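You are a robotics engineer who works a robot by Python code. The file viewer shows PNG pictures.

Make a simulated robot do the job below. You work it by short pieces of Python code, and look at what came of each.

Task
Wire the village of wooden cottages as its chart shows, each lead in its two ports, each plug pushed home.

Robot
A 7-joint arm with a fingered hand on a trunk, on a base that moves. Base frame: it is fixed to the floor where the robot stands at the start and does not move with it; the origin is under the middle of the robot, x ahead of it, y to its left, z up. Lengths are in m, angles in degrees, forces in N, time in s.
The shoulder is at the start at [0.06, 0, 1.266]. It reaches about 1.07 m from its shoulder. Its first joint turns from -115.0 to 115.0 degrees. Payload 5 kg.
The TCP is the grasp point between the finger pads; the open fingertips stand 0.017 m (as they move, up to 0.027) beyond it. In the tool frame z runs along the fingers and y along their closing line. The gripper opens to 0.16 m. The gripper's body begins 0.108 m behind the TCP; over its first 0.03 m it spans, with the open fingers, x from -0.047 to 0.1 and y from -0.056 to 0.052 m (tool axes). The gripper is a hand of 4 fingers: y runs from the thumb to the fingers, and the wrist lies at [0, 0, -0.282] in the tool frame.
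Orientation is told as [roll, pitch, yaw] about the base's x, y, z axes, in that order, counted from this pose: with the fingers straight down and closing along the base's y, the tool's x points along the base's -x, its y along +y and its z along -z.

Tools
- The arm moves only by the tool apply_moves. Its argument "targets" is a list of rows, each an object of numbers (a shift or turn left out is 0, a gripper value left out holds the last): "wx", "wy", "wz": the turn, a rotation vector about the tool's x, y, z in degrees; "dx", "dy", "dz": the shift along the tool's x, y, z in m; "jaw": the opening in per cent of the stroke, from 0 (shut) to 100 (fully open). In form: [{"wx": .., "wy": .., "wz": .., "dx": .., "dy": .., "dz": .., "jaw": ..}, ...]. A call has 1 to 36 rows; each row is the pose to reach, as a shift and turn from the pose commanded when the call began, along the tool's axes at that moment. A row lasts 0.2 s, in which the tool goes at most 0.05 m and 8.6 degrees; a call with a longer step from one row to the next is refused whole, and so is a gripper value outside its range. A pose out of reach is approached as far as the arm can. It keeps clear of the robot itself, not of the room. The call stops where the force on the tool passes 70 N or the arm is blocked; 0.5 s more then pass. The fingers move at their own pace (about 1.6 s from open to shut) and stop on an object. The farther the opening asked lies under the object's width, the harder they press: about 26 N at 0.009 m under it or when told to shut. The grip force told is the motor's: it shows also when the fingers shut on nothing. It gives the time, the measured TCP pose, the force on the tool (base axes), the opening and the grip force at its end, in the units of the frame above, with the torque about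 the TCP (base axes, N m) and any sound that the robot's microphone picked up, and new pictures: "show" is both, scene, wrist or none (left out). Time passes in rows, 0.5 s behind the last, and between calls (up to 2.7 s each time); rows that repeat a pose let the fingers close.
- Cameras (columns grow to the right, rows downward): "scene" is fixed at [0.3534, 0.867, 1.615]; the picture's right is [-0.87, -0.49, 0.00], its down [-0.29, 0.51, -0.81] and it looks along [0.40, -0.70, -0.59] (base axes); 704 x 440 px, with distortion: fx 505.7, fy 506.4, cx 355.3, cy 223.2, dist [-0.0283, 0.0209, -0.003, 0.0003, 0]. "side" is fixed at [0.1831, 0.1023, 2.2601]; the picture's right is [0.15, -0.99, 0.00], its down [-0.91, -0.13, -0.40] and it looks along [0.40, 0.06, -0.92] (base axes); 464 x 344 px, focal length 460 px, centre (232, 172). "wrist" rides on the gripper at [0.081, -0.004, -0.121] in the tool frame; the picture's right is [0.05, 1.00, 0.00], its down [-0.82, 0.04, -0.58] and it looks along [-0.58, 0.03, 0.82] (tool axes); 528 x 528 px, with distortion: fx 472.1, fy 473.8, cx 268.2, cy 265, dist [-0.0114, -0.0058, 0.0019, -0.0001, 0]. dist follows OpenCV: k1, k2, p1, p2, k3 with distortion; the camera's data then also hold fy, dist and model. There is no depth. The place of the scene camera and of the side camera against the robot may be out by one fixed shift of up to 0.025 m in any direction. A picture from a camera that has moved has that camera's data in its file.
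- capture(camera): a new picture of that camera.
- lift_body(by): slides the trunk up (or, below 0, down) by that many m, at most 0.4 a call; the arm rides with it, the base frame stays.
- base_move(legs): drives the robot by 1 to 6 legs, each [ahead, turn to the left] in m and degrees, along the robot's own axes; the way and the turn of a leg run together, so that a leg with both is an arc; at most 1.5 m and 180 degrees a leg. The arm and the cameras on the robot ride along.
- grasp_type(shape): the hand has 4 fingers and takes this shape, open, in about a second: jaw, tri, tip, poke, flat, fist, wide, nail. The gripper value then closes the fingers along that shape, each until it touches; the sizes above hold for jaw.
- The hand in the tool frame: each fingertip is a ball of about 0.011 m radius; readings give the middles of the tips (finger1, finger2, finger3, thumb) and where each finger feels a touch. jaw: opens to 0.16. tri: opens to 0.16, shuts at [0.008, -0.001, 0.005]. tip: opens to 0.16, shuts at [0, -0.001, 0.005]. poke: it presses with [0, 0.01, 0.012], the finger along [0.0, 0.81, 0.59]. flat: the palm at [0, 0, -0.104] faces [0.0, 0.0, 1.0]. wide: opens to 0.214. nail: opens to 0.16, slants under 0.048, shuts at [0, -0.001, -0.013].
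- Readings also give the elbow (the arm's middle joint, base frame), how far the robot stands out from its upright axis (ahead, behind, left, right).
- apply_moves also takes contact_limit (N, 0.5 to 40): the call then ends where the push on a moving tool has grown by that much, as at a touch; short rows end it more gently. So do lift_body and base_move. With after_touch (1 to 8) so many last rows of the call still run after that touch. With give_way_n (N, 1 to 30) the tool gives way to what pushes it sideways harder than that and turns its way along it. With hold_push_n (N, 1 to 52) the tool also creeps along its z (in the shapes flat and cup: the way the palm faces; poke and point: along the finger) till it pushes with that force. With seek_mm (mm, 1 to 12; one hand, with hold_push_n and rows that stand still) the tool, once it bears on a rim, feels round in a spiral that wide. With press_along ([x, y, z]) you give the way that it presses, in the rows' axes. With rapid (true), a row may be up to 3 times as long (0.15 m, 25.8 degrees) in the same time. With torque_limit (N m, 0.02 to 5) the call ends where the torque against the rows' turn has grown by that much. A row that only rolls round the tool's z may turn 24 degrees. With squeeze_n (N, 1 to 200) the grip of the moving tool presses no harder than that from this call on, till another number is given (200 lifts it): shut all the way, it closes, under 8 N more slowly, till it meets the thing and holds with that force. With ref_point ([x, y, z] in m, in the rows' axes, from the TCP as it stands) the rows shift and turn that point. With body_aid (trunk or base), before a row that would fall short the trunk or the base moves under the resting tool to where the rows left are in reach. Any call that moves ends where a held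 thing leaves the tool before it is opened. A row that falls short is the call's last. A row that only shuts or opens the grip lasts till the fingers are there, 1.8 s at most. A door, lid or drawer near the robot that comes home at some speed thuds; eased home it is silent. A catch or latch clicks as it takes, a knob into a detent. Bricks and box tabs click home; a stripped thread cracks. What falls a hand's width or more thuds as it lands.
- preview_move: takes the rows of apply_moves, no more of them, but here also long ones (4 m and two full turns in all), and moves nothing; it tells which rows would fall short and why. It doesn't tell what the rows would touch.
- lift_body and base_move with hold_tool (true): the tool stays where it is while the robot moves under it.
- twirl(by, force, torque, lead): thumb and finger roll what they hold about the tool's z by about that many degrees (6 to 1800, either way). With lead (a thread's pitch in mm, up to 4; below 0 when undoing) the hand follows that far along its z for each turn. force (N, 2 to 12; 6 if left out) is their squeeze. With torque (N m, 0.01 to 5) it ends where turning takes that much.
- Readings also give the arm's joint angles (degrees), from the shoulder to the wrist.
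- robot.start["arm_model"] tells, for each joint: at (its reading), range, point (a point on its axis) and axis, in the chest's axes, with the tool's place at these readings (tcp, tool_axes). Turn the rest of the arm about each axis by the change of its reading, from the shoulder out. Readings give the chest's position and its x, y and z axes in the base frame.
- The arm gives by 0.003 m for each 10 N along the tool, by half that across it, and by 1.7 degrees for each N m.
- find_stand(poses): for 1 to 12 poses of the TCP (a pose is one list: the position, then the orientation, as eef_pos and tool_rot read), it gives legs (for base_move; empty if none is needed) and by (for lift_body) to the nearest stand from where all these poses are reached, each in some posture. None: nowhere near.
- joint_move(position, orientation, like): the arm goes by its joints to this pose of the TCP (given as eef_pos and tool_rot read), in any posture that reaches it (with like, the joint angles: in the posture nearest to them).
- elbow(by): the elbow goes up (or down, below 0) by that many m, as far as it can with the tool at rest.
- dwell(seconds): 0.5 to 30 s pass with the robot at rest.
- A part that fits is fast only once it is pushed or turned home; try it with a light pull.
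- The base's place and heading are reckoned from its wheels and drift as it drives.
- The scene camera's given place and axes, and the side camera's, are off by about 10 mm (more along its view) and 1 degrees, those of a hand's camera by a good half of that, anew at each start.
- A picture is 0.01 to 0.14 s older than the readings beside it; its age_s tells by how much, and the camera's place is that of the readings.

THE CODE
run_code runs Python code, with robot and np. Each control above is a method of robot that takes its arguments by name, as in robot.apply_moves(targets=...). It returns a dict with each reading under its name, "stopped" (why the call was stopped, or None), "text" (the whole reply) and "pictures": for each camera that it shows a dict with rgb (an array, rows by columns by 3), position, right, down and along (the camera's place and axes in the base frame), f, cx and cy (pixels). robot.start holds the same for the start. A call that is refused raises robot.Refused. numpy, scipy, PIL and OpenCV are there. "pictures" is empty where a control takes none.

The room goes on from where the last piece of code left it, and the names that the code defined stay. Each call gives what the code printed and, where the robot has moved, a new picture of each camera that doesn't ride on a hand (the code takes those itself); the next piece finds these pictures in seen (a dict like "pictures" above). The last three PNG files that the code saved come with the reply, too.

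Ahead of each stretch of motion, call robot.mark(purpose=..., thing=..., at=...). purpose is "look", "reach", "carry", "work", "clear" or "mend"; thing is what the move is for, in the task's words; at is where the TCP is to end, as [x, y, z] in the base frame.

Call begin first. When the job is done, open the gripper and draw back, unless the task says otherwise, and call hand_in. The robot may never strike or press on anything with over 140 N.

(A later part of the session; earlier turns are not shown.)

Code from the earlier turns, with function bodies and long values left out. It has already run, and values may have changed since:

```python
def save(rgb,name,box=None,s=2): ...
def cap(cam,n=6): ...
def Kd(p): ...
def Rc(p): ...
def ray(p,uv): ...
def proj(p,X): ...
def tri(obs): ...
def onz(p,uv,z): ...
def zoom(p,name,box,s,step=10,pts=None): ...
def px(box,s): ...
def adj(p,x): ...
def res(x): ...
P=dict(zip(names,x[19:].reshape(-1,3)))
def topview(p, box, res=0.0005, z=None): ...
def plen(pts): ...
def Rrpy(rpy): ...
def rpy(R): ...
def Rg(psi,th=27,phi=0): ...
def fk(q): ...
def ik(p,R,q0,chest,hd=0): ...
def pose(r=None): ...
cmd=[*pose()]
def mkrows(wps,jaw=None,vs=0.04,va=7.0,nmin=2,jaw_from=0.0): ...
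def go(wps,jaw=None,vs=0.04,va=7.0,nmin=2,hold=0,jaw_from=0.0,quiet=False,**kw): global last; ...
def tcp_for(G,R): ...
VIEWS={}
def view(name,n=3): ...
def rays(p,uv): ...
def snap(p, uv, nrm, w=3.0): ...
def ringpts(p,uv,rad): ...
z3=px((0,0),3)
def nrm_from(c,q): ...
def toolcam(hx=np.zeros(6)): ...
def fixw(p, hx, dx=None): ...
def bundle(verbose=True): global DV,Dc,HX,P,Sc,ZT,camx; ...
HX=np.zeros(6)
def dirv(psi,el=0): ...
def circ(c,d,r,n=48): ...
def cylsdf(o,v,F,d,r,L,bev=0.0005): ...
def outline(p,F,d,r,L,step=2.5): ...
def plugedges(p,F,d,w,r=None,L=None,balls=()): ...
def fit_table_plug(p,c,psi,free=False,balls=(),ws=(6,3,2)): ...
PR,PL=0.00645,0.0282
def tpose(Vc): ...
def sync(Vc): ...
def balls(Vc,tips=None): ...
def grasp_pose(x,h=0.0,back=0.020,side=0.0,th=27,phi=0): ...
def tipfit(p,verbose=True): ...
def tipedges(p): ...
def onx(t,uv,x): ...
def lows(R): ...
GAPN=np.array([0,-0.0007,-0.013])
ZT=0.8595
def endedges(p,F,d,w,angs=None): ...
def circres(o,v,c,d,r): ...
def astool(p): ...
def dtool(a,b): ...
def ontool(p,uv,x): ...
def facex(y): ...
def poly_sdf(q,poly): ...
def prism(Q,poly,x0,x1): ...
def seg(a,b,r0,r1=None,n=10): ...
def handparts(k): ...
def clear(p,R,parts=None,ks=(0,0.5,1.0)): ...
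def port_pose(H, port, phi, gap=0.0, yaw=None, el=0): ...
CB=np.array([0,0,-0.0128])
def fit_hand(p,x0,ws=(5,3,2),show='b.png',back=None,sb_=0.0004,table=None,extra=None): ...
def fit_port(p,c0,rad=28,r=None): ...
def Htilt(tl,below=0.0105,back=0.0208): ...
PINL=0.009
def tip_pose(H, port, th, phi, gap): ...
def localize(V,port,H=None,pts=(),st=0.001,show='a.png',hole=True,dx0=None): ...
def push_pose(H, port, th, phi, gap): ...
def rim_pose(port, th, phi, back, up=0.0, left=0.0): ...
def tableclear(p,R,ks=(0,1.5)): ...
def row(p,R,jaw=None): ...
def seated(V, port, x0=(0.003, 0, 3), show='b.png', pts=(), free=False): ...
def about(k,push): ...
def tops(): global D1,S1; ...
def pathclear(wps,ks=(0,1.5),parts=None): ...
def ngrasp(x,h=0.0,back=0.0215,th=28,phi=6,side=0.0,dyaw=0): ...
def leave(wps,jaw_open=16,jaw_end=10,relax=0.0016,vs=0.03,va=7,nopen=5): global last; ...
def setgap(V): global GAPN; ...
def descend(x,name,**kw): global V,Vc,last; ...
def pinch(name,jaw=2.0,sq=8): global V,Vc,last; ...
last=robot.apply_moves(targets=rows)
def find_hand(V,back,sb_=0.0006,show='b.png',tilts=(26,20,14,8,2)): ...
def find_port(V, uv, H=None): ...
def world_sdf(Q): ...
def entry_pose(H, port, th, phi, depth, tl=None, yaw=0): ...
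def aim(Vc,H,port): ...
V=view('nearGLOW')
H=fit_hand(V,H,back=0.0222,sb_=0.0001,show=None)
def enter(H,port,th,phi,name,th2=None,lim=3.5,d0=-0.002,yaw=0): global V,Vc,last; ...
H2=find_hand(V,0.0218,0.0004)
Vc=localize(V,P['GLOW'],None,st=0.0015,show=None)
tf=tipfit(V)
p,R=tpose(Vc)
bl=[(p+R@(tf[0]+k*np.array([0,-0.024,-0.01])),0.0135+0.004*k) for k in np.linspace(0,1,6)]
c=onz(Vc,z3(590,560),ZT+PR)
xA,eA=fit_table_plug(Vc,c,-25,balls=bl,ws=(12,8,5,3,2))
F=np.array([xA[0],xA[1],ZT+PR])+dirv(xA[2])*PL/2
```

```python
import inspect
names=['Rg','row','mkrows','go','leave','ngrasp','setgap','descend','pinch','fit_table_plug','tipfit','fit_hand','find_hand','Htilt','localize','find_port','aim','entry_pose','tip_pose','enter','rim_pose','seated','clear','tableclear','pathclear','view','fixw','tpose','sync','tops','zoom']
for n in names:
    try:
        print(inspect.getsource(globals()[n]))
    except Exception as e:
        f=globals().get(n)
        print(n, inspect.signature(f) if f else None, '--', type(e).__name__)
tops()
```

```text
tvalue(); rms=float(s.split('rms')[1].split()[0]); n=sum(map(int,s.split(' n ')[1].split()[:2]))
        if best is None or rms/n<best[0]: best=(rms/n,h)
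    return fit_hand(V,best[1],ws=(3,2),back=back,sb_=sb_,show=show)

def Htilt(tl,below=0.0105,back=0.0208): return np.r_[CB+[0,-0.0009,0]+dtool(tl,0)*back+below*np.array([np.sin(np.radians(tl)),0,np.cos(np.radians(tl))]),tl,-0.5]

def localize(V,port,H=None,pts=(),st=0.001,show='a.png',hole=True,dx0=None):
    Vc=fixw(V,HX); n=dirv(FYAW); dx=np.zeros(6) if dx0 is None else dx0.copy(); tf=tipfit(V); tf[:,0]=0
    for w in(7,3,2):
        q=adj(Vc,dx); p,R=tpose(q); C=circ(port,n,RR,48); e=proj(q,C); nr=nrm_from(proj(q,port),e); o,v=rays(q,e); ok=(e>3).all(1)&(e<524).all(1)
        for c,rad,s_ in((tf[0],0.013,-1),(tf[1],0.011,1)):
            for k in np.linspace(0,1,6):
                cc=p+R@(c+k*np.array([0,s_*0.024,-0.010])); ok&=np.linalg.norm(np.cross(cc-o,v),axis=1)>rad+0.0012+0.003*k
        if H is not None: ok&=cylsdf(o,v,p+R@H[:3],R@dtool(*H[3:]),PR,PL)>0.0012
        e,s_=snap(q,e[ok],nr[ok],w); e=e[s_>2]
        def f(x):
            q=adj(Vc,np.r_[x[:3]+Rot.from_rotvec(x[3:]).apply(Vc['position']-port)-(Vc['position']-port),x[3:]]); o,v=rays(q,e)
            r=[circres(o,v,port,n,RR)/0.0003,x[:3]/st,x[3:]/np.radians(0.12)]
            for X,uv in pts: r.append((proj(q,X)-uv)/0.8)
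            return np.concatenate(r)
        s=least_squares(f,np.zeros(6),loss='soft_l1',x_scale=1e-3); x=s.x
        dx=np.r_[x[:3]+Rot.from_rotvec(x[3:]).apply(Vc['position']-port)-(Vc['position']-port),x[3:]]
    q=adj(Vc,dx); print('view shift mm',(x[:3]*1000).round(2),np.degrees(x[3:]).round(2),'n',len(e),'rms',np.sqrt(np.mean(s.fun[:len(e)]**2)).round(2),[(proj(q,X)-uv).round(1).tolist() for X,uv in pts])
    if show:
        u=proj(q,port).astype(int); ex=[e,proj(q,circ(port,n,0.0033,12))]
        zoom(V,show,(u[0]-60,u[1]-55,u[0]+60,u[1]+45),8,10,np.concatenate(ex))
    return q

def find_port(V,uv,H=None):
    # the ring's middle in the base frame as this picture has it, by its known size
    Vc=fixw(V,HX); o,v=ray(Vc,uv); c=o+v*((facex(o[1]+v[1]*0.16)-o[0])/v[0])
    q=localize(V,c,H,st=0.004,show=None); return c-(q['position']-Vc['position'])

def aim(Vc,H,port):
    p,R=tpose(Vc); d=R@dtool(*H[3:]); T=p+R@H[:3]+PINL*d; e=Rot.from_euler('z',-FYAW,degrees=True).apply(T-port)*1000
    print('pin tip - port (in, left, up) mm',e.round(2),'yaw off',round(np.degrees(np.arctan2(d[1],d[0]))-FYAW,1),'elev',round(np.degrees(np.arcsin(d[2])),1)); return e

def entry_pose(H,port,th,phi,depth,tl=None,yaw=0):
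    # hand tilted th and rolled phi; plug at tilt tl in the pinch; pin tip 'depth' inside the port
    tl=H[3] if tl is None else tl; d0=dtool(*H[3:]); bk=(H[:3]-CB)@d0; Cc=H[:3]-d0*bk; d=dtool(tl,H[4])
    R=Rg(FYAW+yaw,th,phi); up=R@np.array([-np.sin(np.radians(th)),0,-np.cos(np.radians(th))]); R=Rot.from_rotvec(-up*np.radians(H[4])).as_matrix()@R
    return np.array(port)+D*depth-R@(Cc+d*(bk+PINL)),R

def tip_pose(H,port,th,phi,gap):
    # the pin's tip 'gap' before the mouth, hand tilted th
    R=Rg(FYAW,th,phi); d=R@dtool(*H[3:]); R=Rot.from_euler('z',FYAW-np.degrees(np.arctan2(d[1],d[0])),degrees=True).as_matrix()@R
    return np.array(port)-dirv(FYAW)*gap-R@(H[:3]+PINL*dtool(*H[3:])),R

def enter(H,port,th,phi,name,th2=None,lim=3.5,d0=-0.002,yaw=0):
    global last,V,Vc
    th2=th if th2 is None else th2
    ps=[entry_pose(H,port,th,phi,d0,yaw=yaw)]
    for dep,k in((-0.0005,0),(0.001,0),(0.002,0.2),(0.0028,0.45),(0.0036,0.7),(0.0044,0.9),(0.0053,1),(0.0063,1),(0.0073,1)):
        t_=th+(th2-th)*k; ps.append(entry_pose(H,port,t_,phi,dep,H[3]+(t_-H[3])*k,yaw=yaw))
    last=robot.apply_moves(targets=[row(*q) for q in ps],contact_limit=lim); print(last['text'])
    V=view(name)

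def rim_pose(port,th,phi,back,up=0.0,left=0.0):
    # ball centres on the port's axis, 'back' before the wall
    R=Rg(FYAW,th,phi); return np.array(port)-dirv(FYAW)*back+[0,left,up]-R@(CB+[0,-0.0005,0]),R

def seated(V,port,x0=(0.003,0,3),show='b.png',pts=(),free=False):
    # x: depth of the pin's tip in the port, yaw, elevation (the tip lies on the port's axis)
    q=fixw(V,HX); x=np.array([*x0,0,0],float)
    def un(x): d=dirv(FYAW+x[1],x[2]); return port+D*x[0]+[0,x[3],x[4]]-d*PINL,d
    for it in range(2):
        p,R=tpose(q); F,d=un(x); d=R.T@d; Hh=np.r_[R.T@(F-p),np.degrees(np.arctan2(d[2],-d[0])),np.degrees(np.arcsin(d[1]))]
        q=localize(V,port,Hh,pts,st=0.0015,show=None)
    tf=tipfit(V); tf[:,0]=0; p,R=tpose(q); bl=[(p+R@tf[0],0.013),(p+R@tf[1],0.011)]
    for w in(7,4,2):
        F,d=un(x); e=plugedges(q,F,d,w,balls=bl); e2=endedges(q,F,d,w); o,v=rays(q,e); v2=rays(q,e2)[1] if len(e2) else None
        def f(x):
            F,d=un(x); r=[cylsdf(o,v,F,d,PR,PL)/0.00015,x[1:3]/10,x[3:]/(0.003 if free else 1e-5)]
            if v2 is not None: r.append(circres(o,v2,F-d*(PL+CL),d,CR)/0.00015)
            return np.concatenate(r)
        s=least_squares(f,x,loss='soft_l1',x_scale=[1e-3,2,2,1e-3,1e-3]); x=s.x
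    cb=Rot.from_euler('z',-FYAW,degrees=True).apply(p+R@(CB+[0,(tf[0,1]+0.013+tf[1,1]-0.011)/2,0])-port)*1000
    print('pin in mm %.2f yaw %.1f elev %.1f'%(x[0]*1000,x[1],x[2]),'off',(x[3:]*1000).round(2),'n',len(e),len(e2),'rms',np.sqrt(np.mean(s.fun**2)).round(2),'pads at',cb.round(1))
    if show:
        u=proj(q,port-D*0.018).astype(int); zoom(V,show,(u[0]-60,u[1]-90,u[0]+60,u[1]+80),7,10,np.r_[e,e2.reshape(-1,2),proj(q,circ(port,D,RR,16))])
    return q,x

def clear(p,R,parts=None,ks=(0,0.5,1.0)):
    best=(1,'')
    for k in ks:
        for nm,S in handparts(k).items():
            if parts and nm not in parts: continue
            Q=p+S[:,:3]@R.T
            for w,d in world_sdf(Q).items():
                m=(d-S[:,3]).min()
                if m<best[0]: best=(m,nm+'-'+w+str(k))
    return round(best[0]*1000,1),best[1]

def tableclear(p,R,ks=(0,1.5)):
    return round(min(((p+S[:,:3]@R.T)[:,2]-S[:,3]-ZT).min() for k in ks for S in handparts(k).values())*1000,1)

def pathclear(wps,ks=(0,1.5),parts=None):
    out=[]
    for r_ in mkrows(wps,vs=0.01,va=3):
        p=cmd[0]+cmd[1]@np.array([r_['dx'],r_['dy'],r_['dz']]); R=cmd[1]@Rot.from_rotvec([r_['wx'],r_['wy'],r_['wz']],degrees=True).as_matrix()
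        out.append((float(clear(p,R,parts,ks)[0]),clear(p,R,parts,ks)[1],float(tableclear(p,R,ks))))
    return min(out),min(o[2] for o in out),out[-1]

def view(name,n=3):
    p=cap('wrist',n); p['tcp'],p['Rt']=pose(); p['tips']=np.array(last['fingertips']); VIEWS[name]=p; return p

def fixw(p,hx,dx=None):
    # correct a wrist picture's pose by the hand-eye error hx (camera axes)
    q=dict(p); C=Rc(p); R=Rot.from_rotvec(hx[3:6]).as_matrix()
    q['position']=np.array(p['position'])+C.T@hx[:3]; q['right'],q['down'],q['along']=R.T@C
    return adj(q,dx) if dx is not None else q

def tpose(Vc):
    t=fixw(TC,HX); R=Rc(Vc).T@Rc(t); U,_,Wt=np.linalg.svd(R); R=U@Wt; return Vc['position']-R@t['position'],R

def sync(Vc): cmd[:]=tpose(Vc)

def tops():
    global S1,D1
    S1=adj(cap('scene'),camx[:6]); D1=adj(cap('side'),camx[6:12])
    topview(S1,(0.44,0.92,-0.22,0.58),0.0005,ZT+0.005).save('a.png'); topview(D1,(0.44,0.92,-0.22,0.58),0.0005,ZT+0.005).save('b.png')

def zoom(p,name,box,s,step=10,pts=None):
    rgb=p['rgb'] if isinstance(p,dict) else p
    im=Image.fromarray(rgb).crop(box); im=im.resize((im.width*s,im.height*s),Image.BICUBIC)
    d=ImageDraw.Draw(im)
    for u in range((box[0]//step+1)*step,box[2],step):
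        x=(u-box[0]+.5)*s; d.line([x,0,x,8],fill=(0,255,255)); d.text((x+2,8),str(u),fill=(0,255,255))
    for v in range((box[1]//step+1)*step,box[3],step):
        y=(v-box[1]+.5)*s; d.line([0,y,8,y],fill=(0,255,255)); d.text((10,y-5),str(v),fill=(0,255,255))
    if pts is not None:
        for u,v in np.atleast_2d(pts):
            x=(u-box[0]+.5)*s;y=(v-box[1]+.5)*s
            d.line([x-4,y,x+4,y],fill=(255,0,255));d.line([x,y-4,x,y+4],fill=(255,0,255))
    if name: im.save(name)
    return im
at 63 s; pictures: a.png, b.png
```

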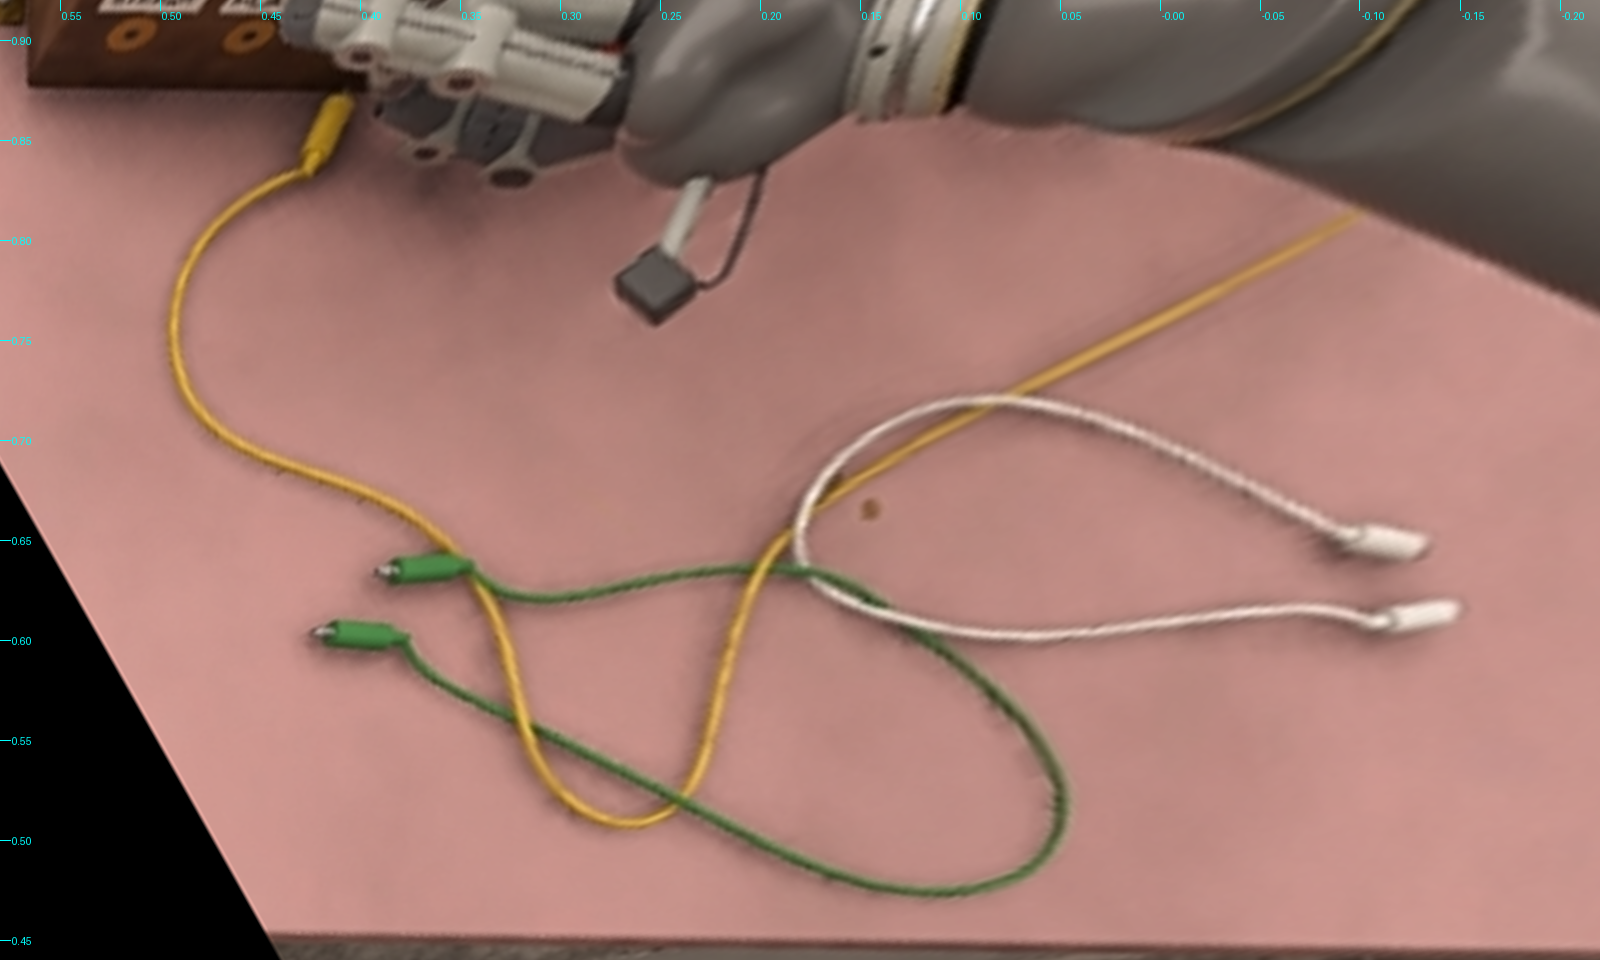

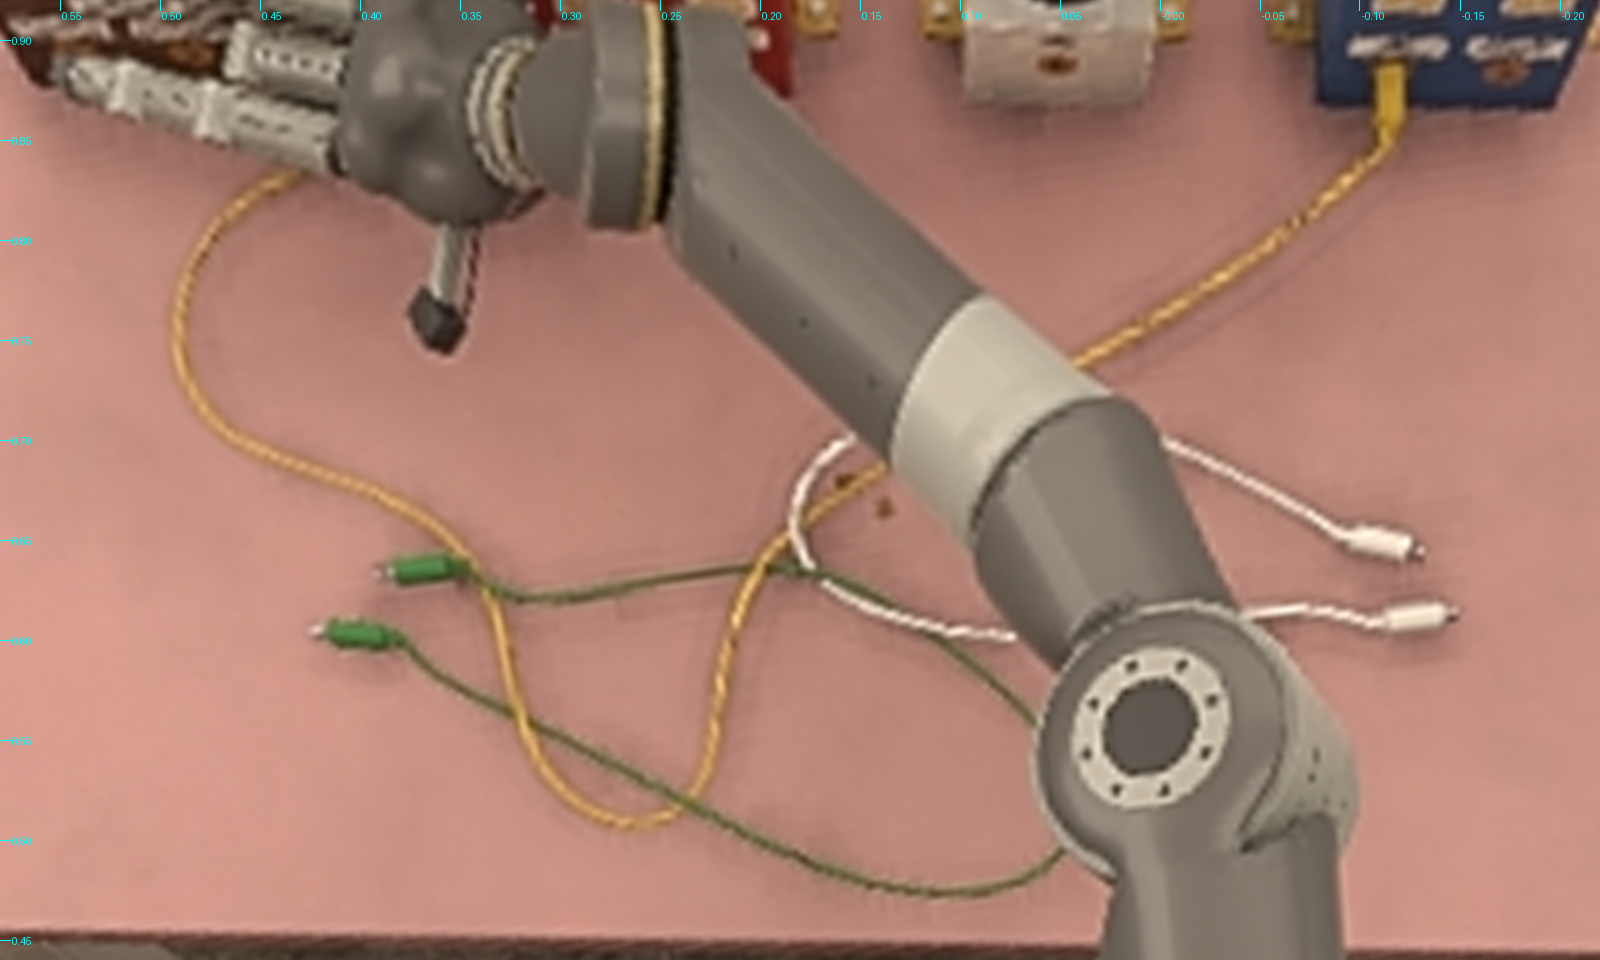

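```python
print(last['fingertips'], GAPN)
xp=np.array([0.848+ (0.021-PL/2)*np.cos(np.radians(13)),0.420+(0.021-PL/2)*np.sin(np.radians(13)),13.0])  # where the plug should end up
tp,Ry=ngrasp(xp,0,back=0.021); print(tp,[clear(tp,Ry,ks=(k,)) for k in(0,0.7,1.5)])
p0=cmd[0]
for dx1,h1,ps,ro in((-0.012,0.004,6,38),(-0.015,0.002,7,36),(-0.008,0.002,8,38)):
    wps=[(p0+[dx1,0.002,h1],Rg(ps,24,ro)),(tp+[-0.003,0,0.026],Ry)]
    print(pathclear(wps,ks=(0,0.5)),pathclear(wps,ks=(1.5,)),len(mkrows(wps)))
print(robot.preview_move(targets=mkrows(wps))['text'])
V=view('a0'); zoom(V,'a.png',(0,0,528,528),2,50)
```

```text
[[0.03, 0.1214, -0.012], [0.0002, 0.0123, -0.0118], [-0.0296, 0.1236, -0.0141], [0.0006, -0.0143, -0.0141]] [ 0.      0.0001 -0.013 ]
[0.8539 0.4215 0.864 ] [(np.float64(10.7), 'th-box0'), (np.float64(10.7), 'th-box0.7'), (np.float64(6.9), 'f3-box1.5')]
((13.7, 'th-box0', 23.4), 15.8, (13.7, 'th-box0', 23.4)) ((9.9, 'f3-box1.5', 10.5), 10.5, (9.9, 'f3-box1.5', 10.5)) 7
((13.7, 'th-box0', 23.4), 15.5, (13.7, 'th-box0', 23.4)) ((9.8, 'f3-box1.5', 17.6), 10.5, (9.9, 'f3-box1.5', 10.5)) 7
((10.1, 'palm-redroof0', 26.0), 15.4, (13.7, 'th-box0', 23.4)) ((9.9, 'f3-box1.5', 10.5), 10.5, (9.9, 'f3-box1.5', 10.5)) 7
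every row is in reach
fingertips at the last pose, as now bent (base frame): [[0.792, 0.532, 0.899], [0.843, 0.431, 0.902], [0.843, 0.544, 0.929], [0.848, 0.405, 0.901]]
at 63 s; pictures: scene, side, a.png
```

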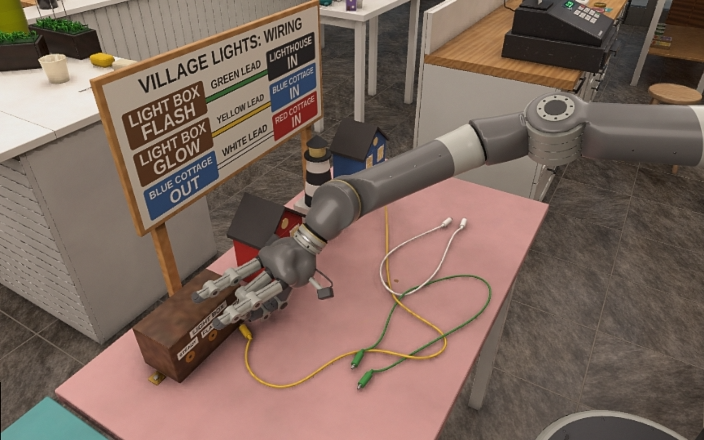

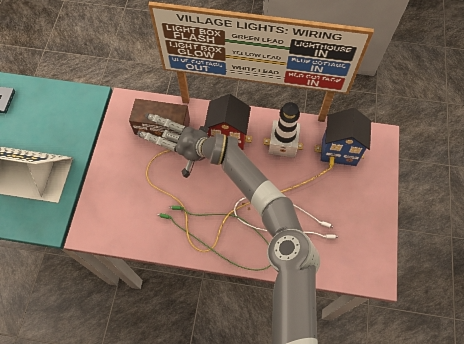

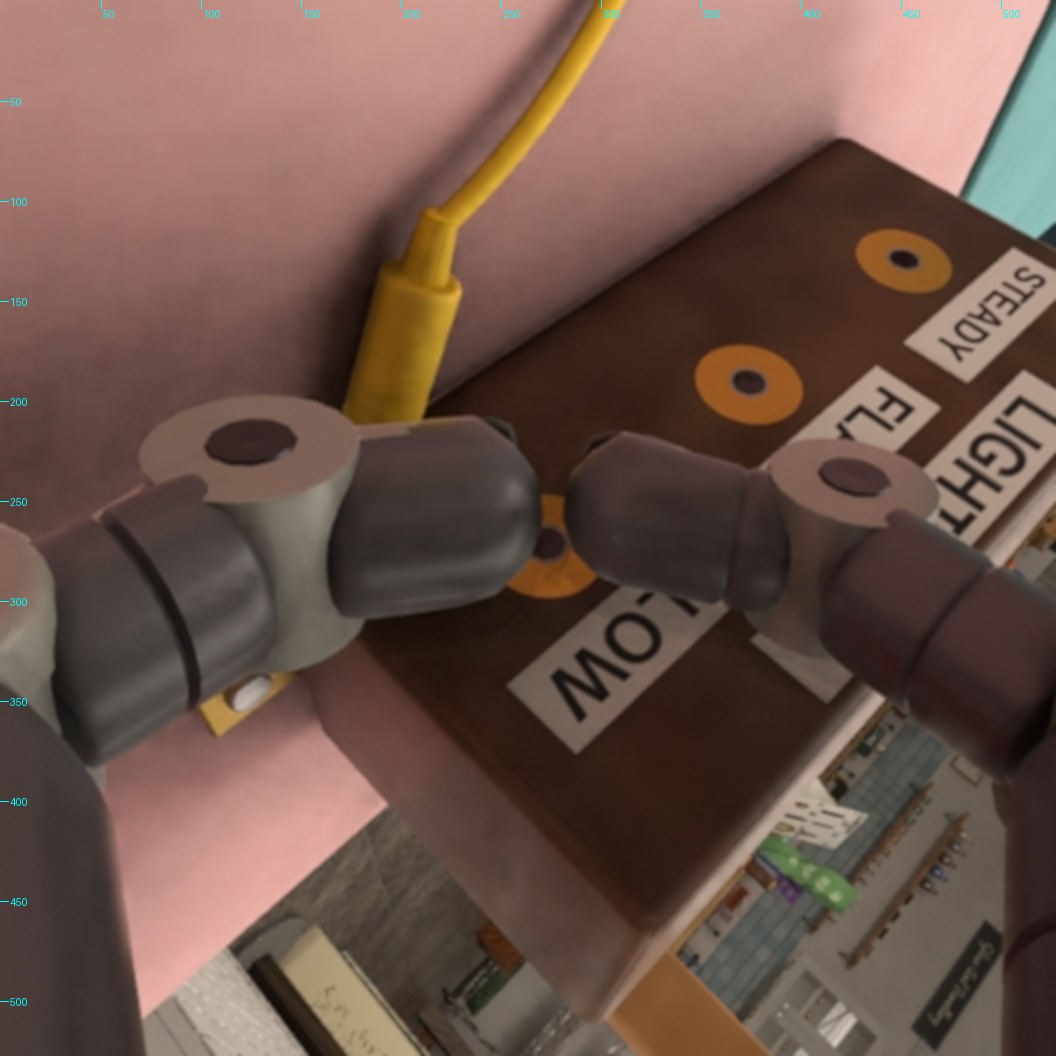

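```python
robot.mark(purpose='mend',thing='dropped yellow plug',at=[float(v) for v in tp])
wps=[(p0+[-0.012,0.002,0.004],Rg(6,24,38)),(tp+[-0.002,0,0.024],Ry)]
go(wps,jaw=19,vs=0.02,va=7)
V=view('a1'); Vc=fixw(V,HX); tf=tipfit(V); tf[:,0]=0; p,R=tpose(Vc); bl=[(p+R@tf[0],0.013),(p+R@tf[1],0.011)]
x,e=fit_table_plug(Vc,xA[:2],xA[2],balls=bl); zoom(V,'a.png',(140,80,400,340),4,20,e); print(tf,p)
```

```text
7 rows time_s: 65.1
eef_pos: [0.8513, 0.4192, 0.888]
tool_rot: [6.8, -27.8, 9.7]
wrist_force: [-0.1, 0.0, -1.2]
wrist_torque: [0.03, -0.04, 0.02]
opening: 0.028
finger_force: 0.0
shape: nail
fingertips: [[0.0299, 0.1259, -0.0149], [0.0003, 0.0262, -0.0127], [-0.0296, 0.1223, -0.0129], [-0.0002, -0.0281, -0.014]]
joint angles: [-19.5, 87.5, 36.4, 30.3, -62.3, 47.8, -69.6]
elbow: [0.4181, 0.1516, 1.2519]
joints allow a turn about the tool's z of: [250.0, -100.0]
trunk travel left (down, up): [-0.876, 0.114]
robot x, y, heading: [0.0, -0.0023, -0.2]
stands out: [0.876, 0.302, 0.557, 0.345]
chest position: [0.0003, -0.0007, 1.2675]
chest axes: [[1.0, -0.0001, -0.0002], [0.0001, 1.0, 0.0001], [0.0002, -0.0001, 1.0]]
err mm [-0.6209 -2.2845  0.0395]
plug [  0.8584   0.4118 -24.6151   0.0065   0.0282] rms mm 0.08156748041965163 84
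[[ 0.     -0.0277 -0.014 ]
 [ 0.      0.0266 -0.0127]] [0.8525 0.4192 0.8885]
at 65 s; pictures: scene, side, a.png
```

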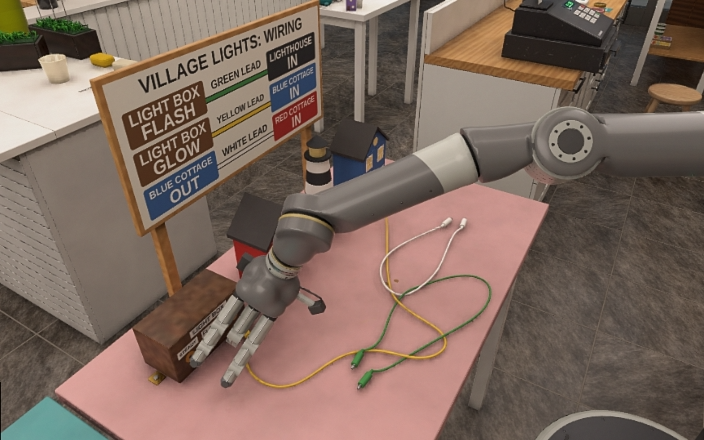

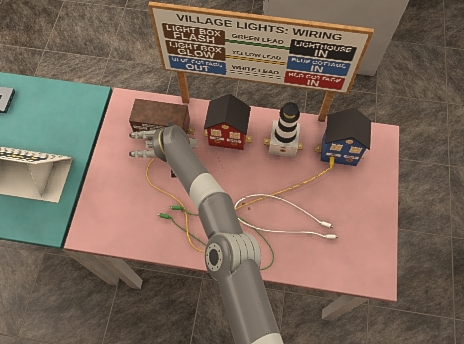

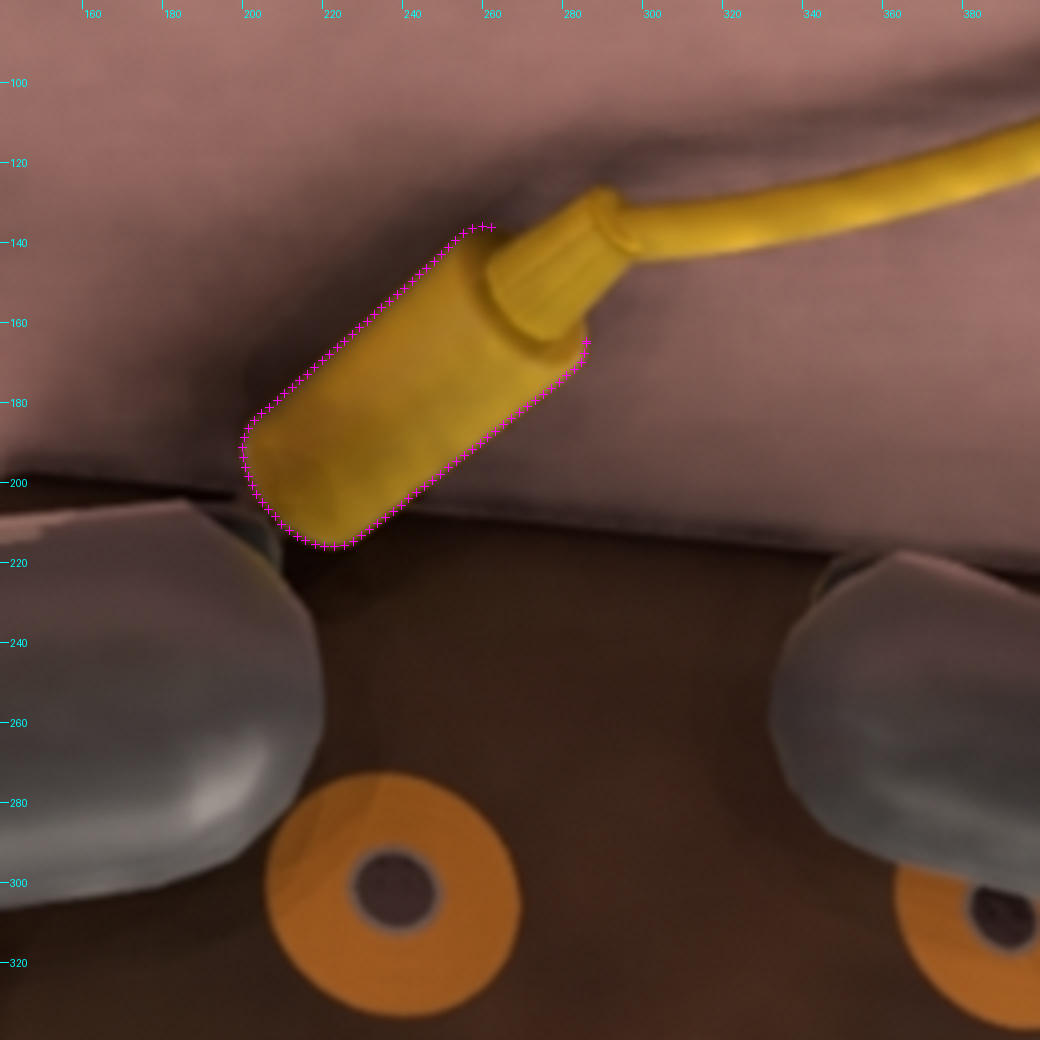

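```python
sync(Vc); setgap(V); print(GAPN)
xp2=xp+[0.0012,-0.0025,0]
descend(xp2,'a2',back=0.021)
zoom(V,'a.png',(140,120,400,380),4,20)
```

```text
[ 0.      0.0004 -0.013 ]
[0.8552 0.4187 0.864 ] [(np.float64(9.8), 'th-box0'), (np.float64(9.8), 'th-box0.7'), (np.float64(5.6), 'f3-box1.5')]
time_s: 67.7
eef_pos: [0.855, 0.4219, 0.8642]
tool_rot: [6.6, -27.8, 9.8]
wrist_force: [0.5, 0.3, 1.9]
wrist_torque: [-0.04, 0.04, 0.02]
opening: 0.0301
finger_force: 0.1
shape: nail
fingertips: [[0.0299, 0.1259, -0.0149], [0.0003, 0.0262, -0.0127], [-0.0296, 0.1223, -0.0129], [-0.0002, -0.0281, -0.014]]
touch: [-, -, -, [0.0068, -0.0285, -0.0021]]
joint angles: [-21.8, 92.7, 37.1, 22.0, -61.1, 49.2, -73.9]
elbow: [0.4103, 0.1641, 1.2162]
joints allow a turn about the tool's z of: [250.0, -100.0]
trunk travel left (down, up): [-0.876, 0.114]
robot x, y, heading: [0.0, -0.0023, -0.2]
stands out: [0.879, 0.302, 0.558, 0.345]
chest position: [-0.0001, -0.0005, 1.2675]
chest axes: [[1.0, 0.0001, 0.0001], [-0.0001, 1.0, -0.0001], [-0.0001, 0.0001, 1.0]]
stopped in row 9: the force on the tool changed by as much as was asked; the commanded pose now lies on the row's line, as far along as the tool got
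over the planned height mm [-0.5398  2.4141  0.9884]
at 68 s; pictures: scene, side, a.png
```

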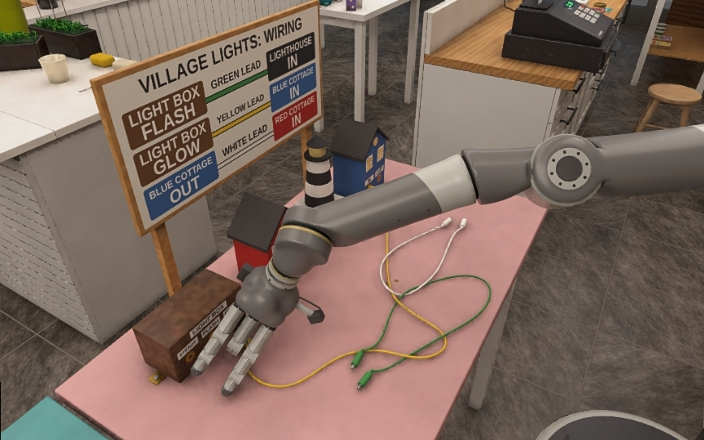

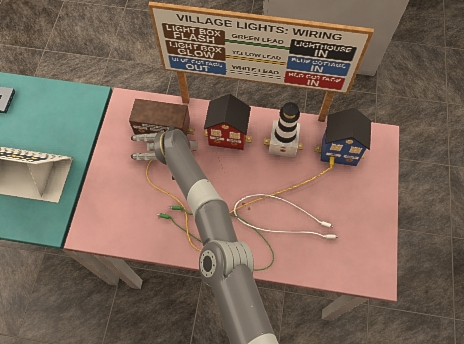

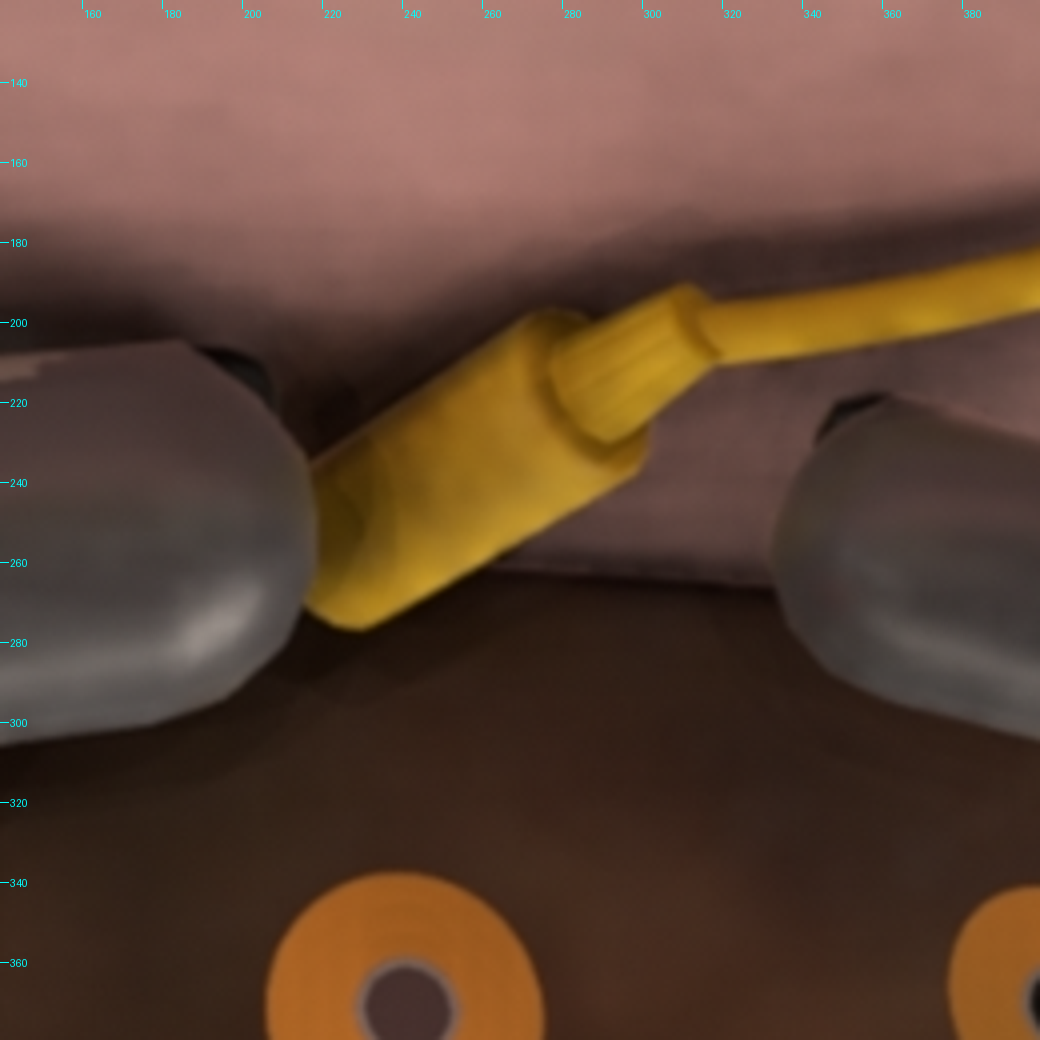

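```python
tf=tipfit(V); tf[:,0]=0; p,R=tpose(Vc); bl=[(p+R@tf[0],0.013),(p+R@tf[1],0.011)]
x,e=fit_table_plug(Vc,x[:2],x[2],balls=bl); zoom(V,'a.png',(140,120,400,380),4,20,e)
d=dirv(x[2]); F=np.array([x[0],x[1],ZT+PR])+d*PL/2; n=np.cross([0,0,1],d)
for c,r in bl: print('ball back,left,up',(np.array([(F-c)@d,(c-F)@n,c[2]-F[2]])*1000).round(1))
print(F,F+d*PINL,p+R@CB)
q=localize(V,np.array(P['GLOW']),show=None)
```

```text
plug [  0.8582   0.4146 -20.8903   0.0065   0.0282] rms mm 0.26911977861627334 62
ball back,left,up [  8.8 -23.1   8.3]
ball back,left,up [38.9 22.6 12.7]
[0.8713 0.4096 0.8661] [0.8797 0.4064 0.8661] [0.8491 0.4186 0.8762]
view shift mm [ 0.6   0.89 -0.61] [-0. -0. -0.] n 48 rms 0.08 []
at 68 s; pictures: a.png
```

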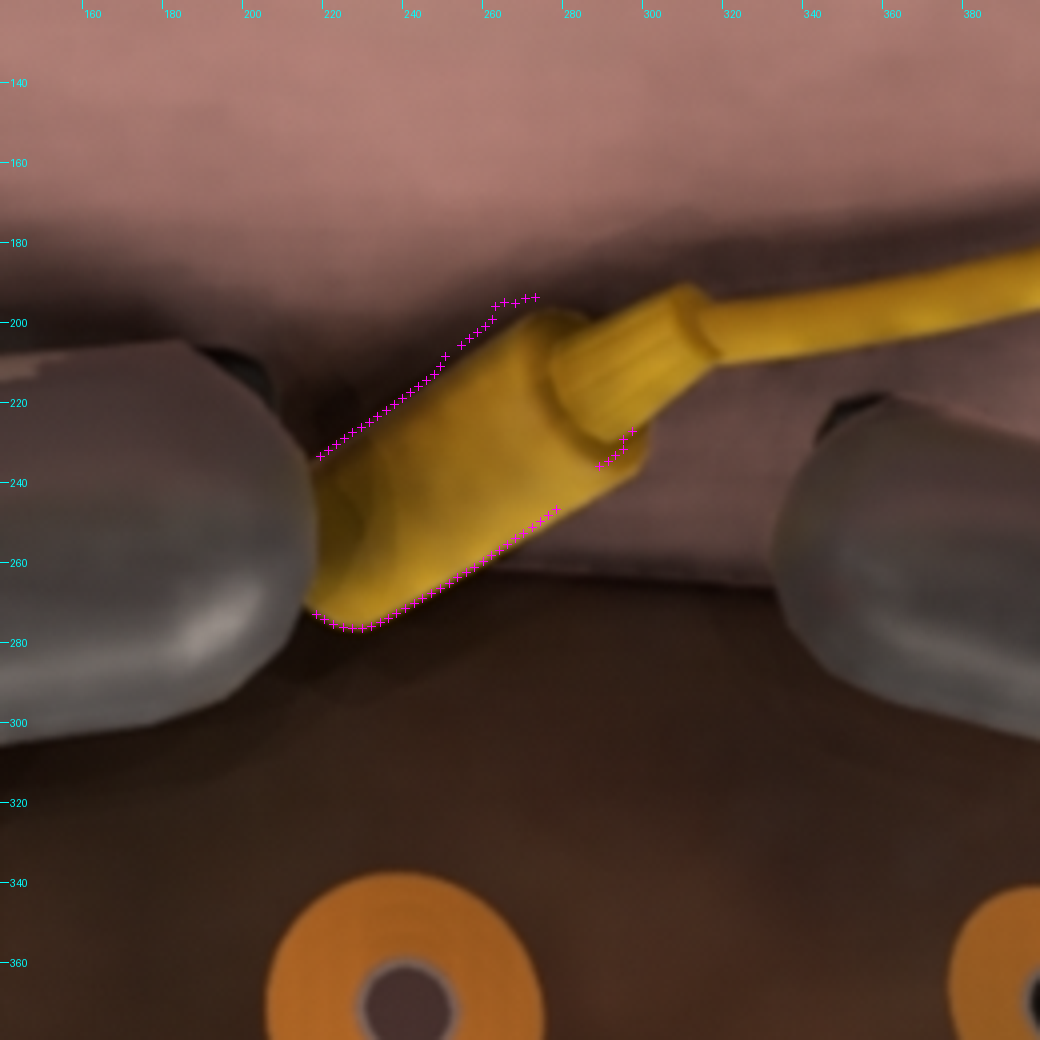

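```python
robot.mark(purpose='mend',thing='dropped yellow plug',at=[float(v) for v in p])
pinch('a3',jaw=0,sq=6)
zoom(V,'a.png',(140,120,400,380),4,20)
```

```text
time_s: 70.0
eef_pos: [0.8537, 0.421, 0.8647]
tool_rot: [7.7, -27.7, 9.5]
wrist_force: [-0.6, 1.3, 4.3]
mean force: [-1.43, 1.13, 4.34]
wrist_torque: [0.48, 0.24, 0.05]
opening: 0.0091
finger_force: 6.3
shape: nail
fingertips: [[0.0301, 0.113, -0.0047], [0.0005, 0.0104, -0.013], [-0.03, 0.1036, 0.0008], [0.0, -0.018, -0.0152]]
touch: [[0.0336, 0.1123, 0.0019], [0.004, 0.0044, -0.0043], -, [-0.0008, -0.0093, -0.0031]]
joint angles: [-21.4, 92.6, 37.7, 22.4, -60.5, 48.8, -74.2]
elbow: [0.4095, 0.1634, 1.2175]
joints allow a turn about the tool's z of: [250.0, -100.0]
trunk travel left (down, up): [-0.876, 0.114]
robot x, y, heading: [0.0, -0.0023, -0.2]
stands out: [0.876, 0.302, 0.543, 0.345]
chest position: [-0.0005, 0.0001, 1.2671]
chest axes: [[1.0, 0.0, 0.0004], [0.0, 1.0, -0.0001], [-0.0004, 0.0001, 1.0]]
at 70 s; pictures: scene, side, a.png
```

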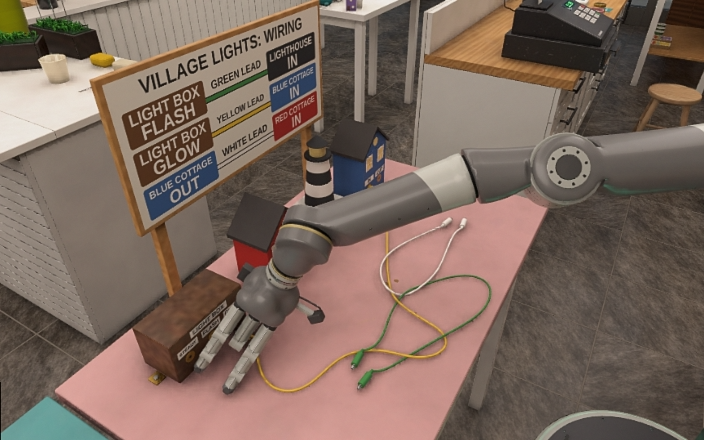

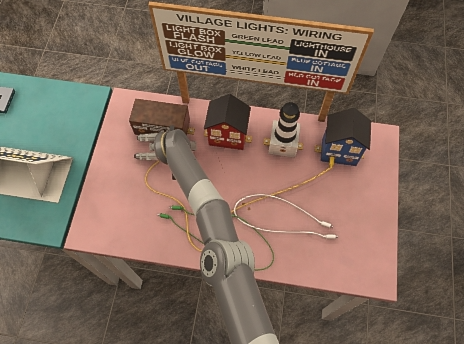

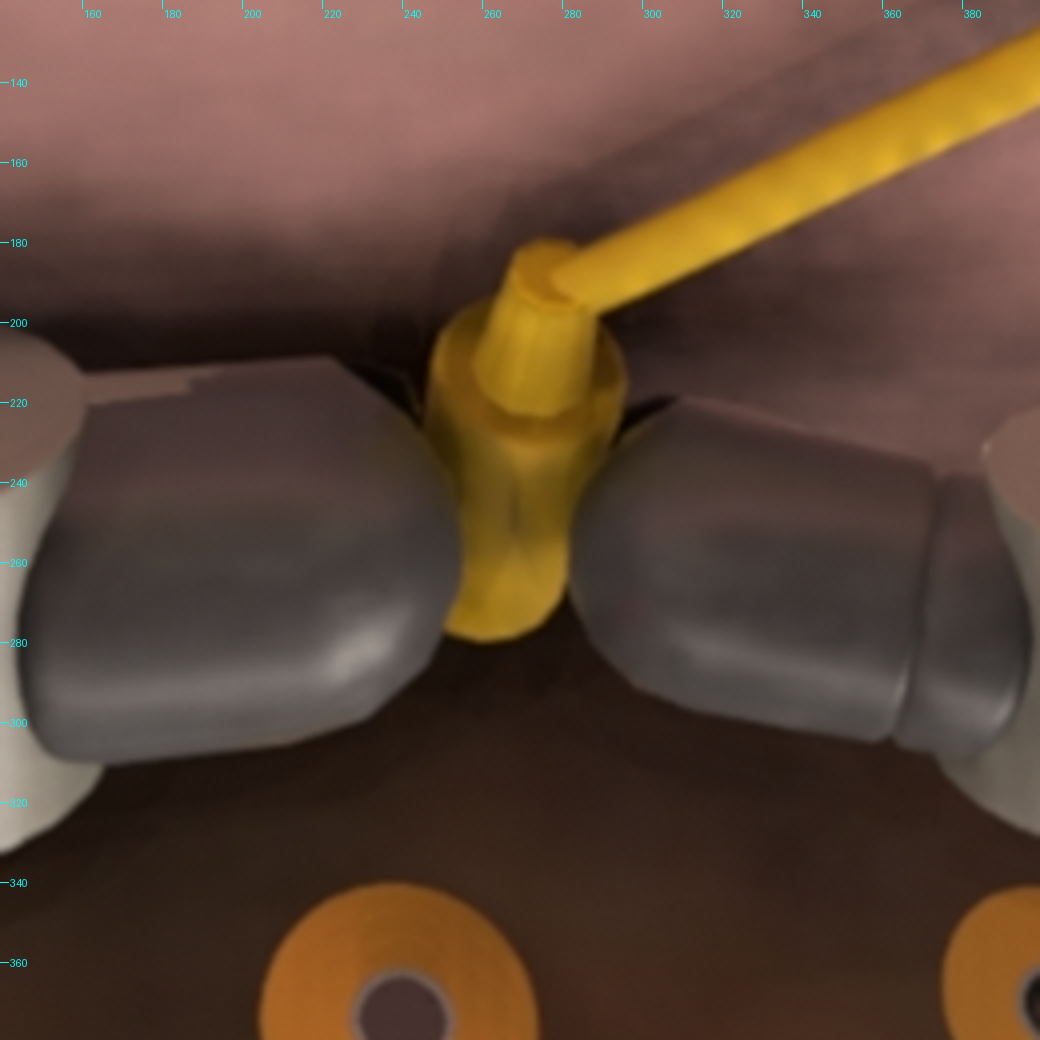

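```python
p,R=tpose(Vc); print(p, tipfit(V))
h0=Htilt(28,0.0105,0.021); h0[1]=-0.003; h0[4]=-4
H=fit_hand(V,h0,ws=(7,5,3,2),show='b.png')
print(p+R@H[:3], R@dtool(*H[3:]))
H2=fit_hand(V,H,ws=(3,2),show=None,table=(p,R))
zoom(V,'a.png',(225,170,315,290),10,10)
for k in VIEWS: print(k,end=' ')
```

```text
[0.8537 0.4218 0.8644] [[-0.0001 -0.0184 -0.0152]
 [-0.0004  0.0128 -0.013 ]]
held [-0.0129 -0.0036  0.0027 28.4982 -4.4011] n 31 10 rms 0.39 back 18.9 below 7.4
[0.8669 0.4207 0.8677] [ 0.988   0.1535 -0.0194]
held [-0.0149 -0.0035  0.0054 26.9575 -4.4341] n 32 10 rms 0.8 back 21.8 below 9.4
start preYB preYB2 W lowYB tYB gYB lYB nYB tYB2 tYB3 gYB2 lYB2 preBIN nearBIN inBIN inBIN2 inBIN3 rimBIN homeBIN eqBIN eqBIN2 homeBIN2 pullBIN pullBIN2 preYA tYA gYA preGLOW nearGLOW inGLOW a0 a1 a2 a3
at 70 s; pictures: b.png, a.png
```

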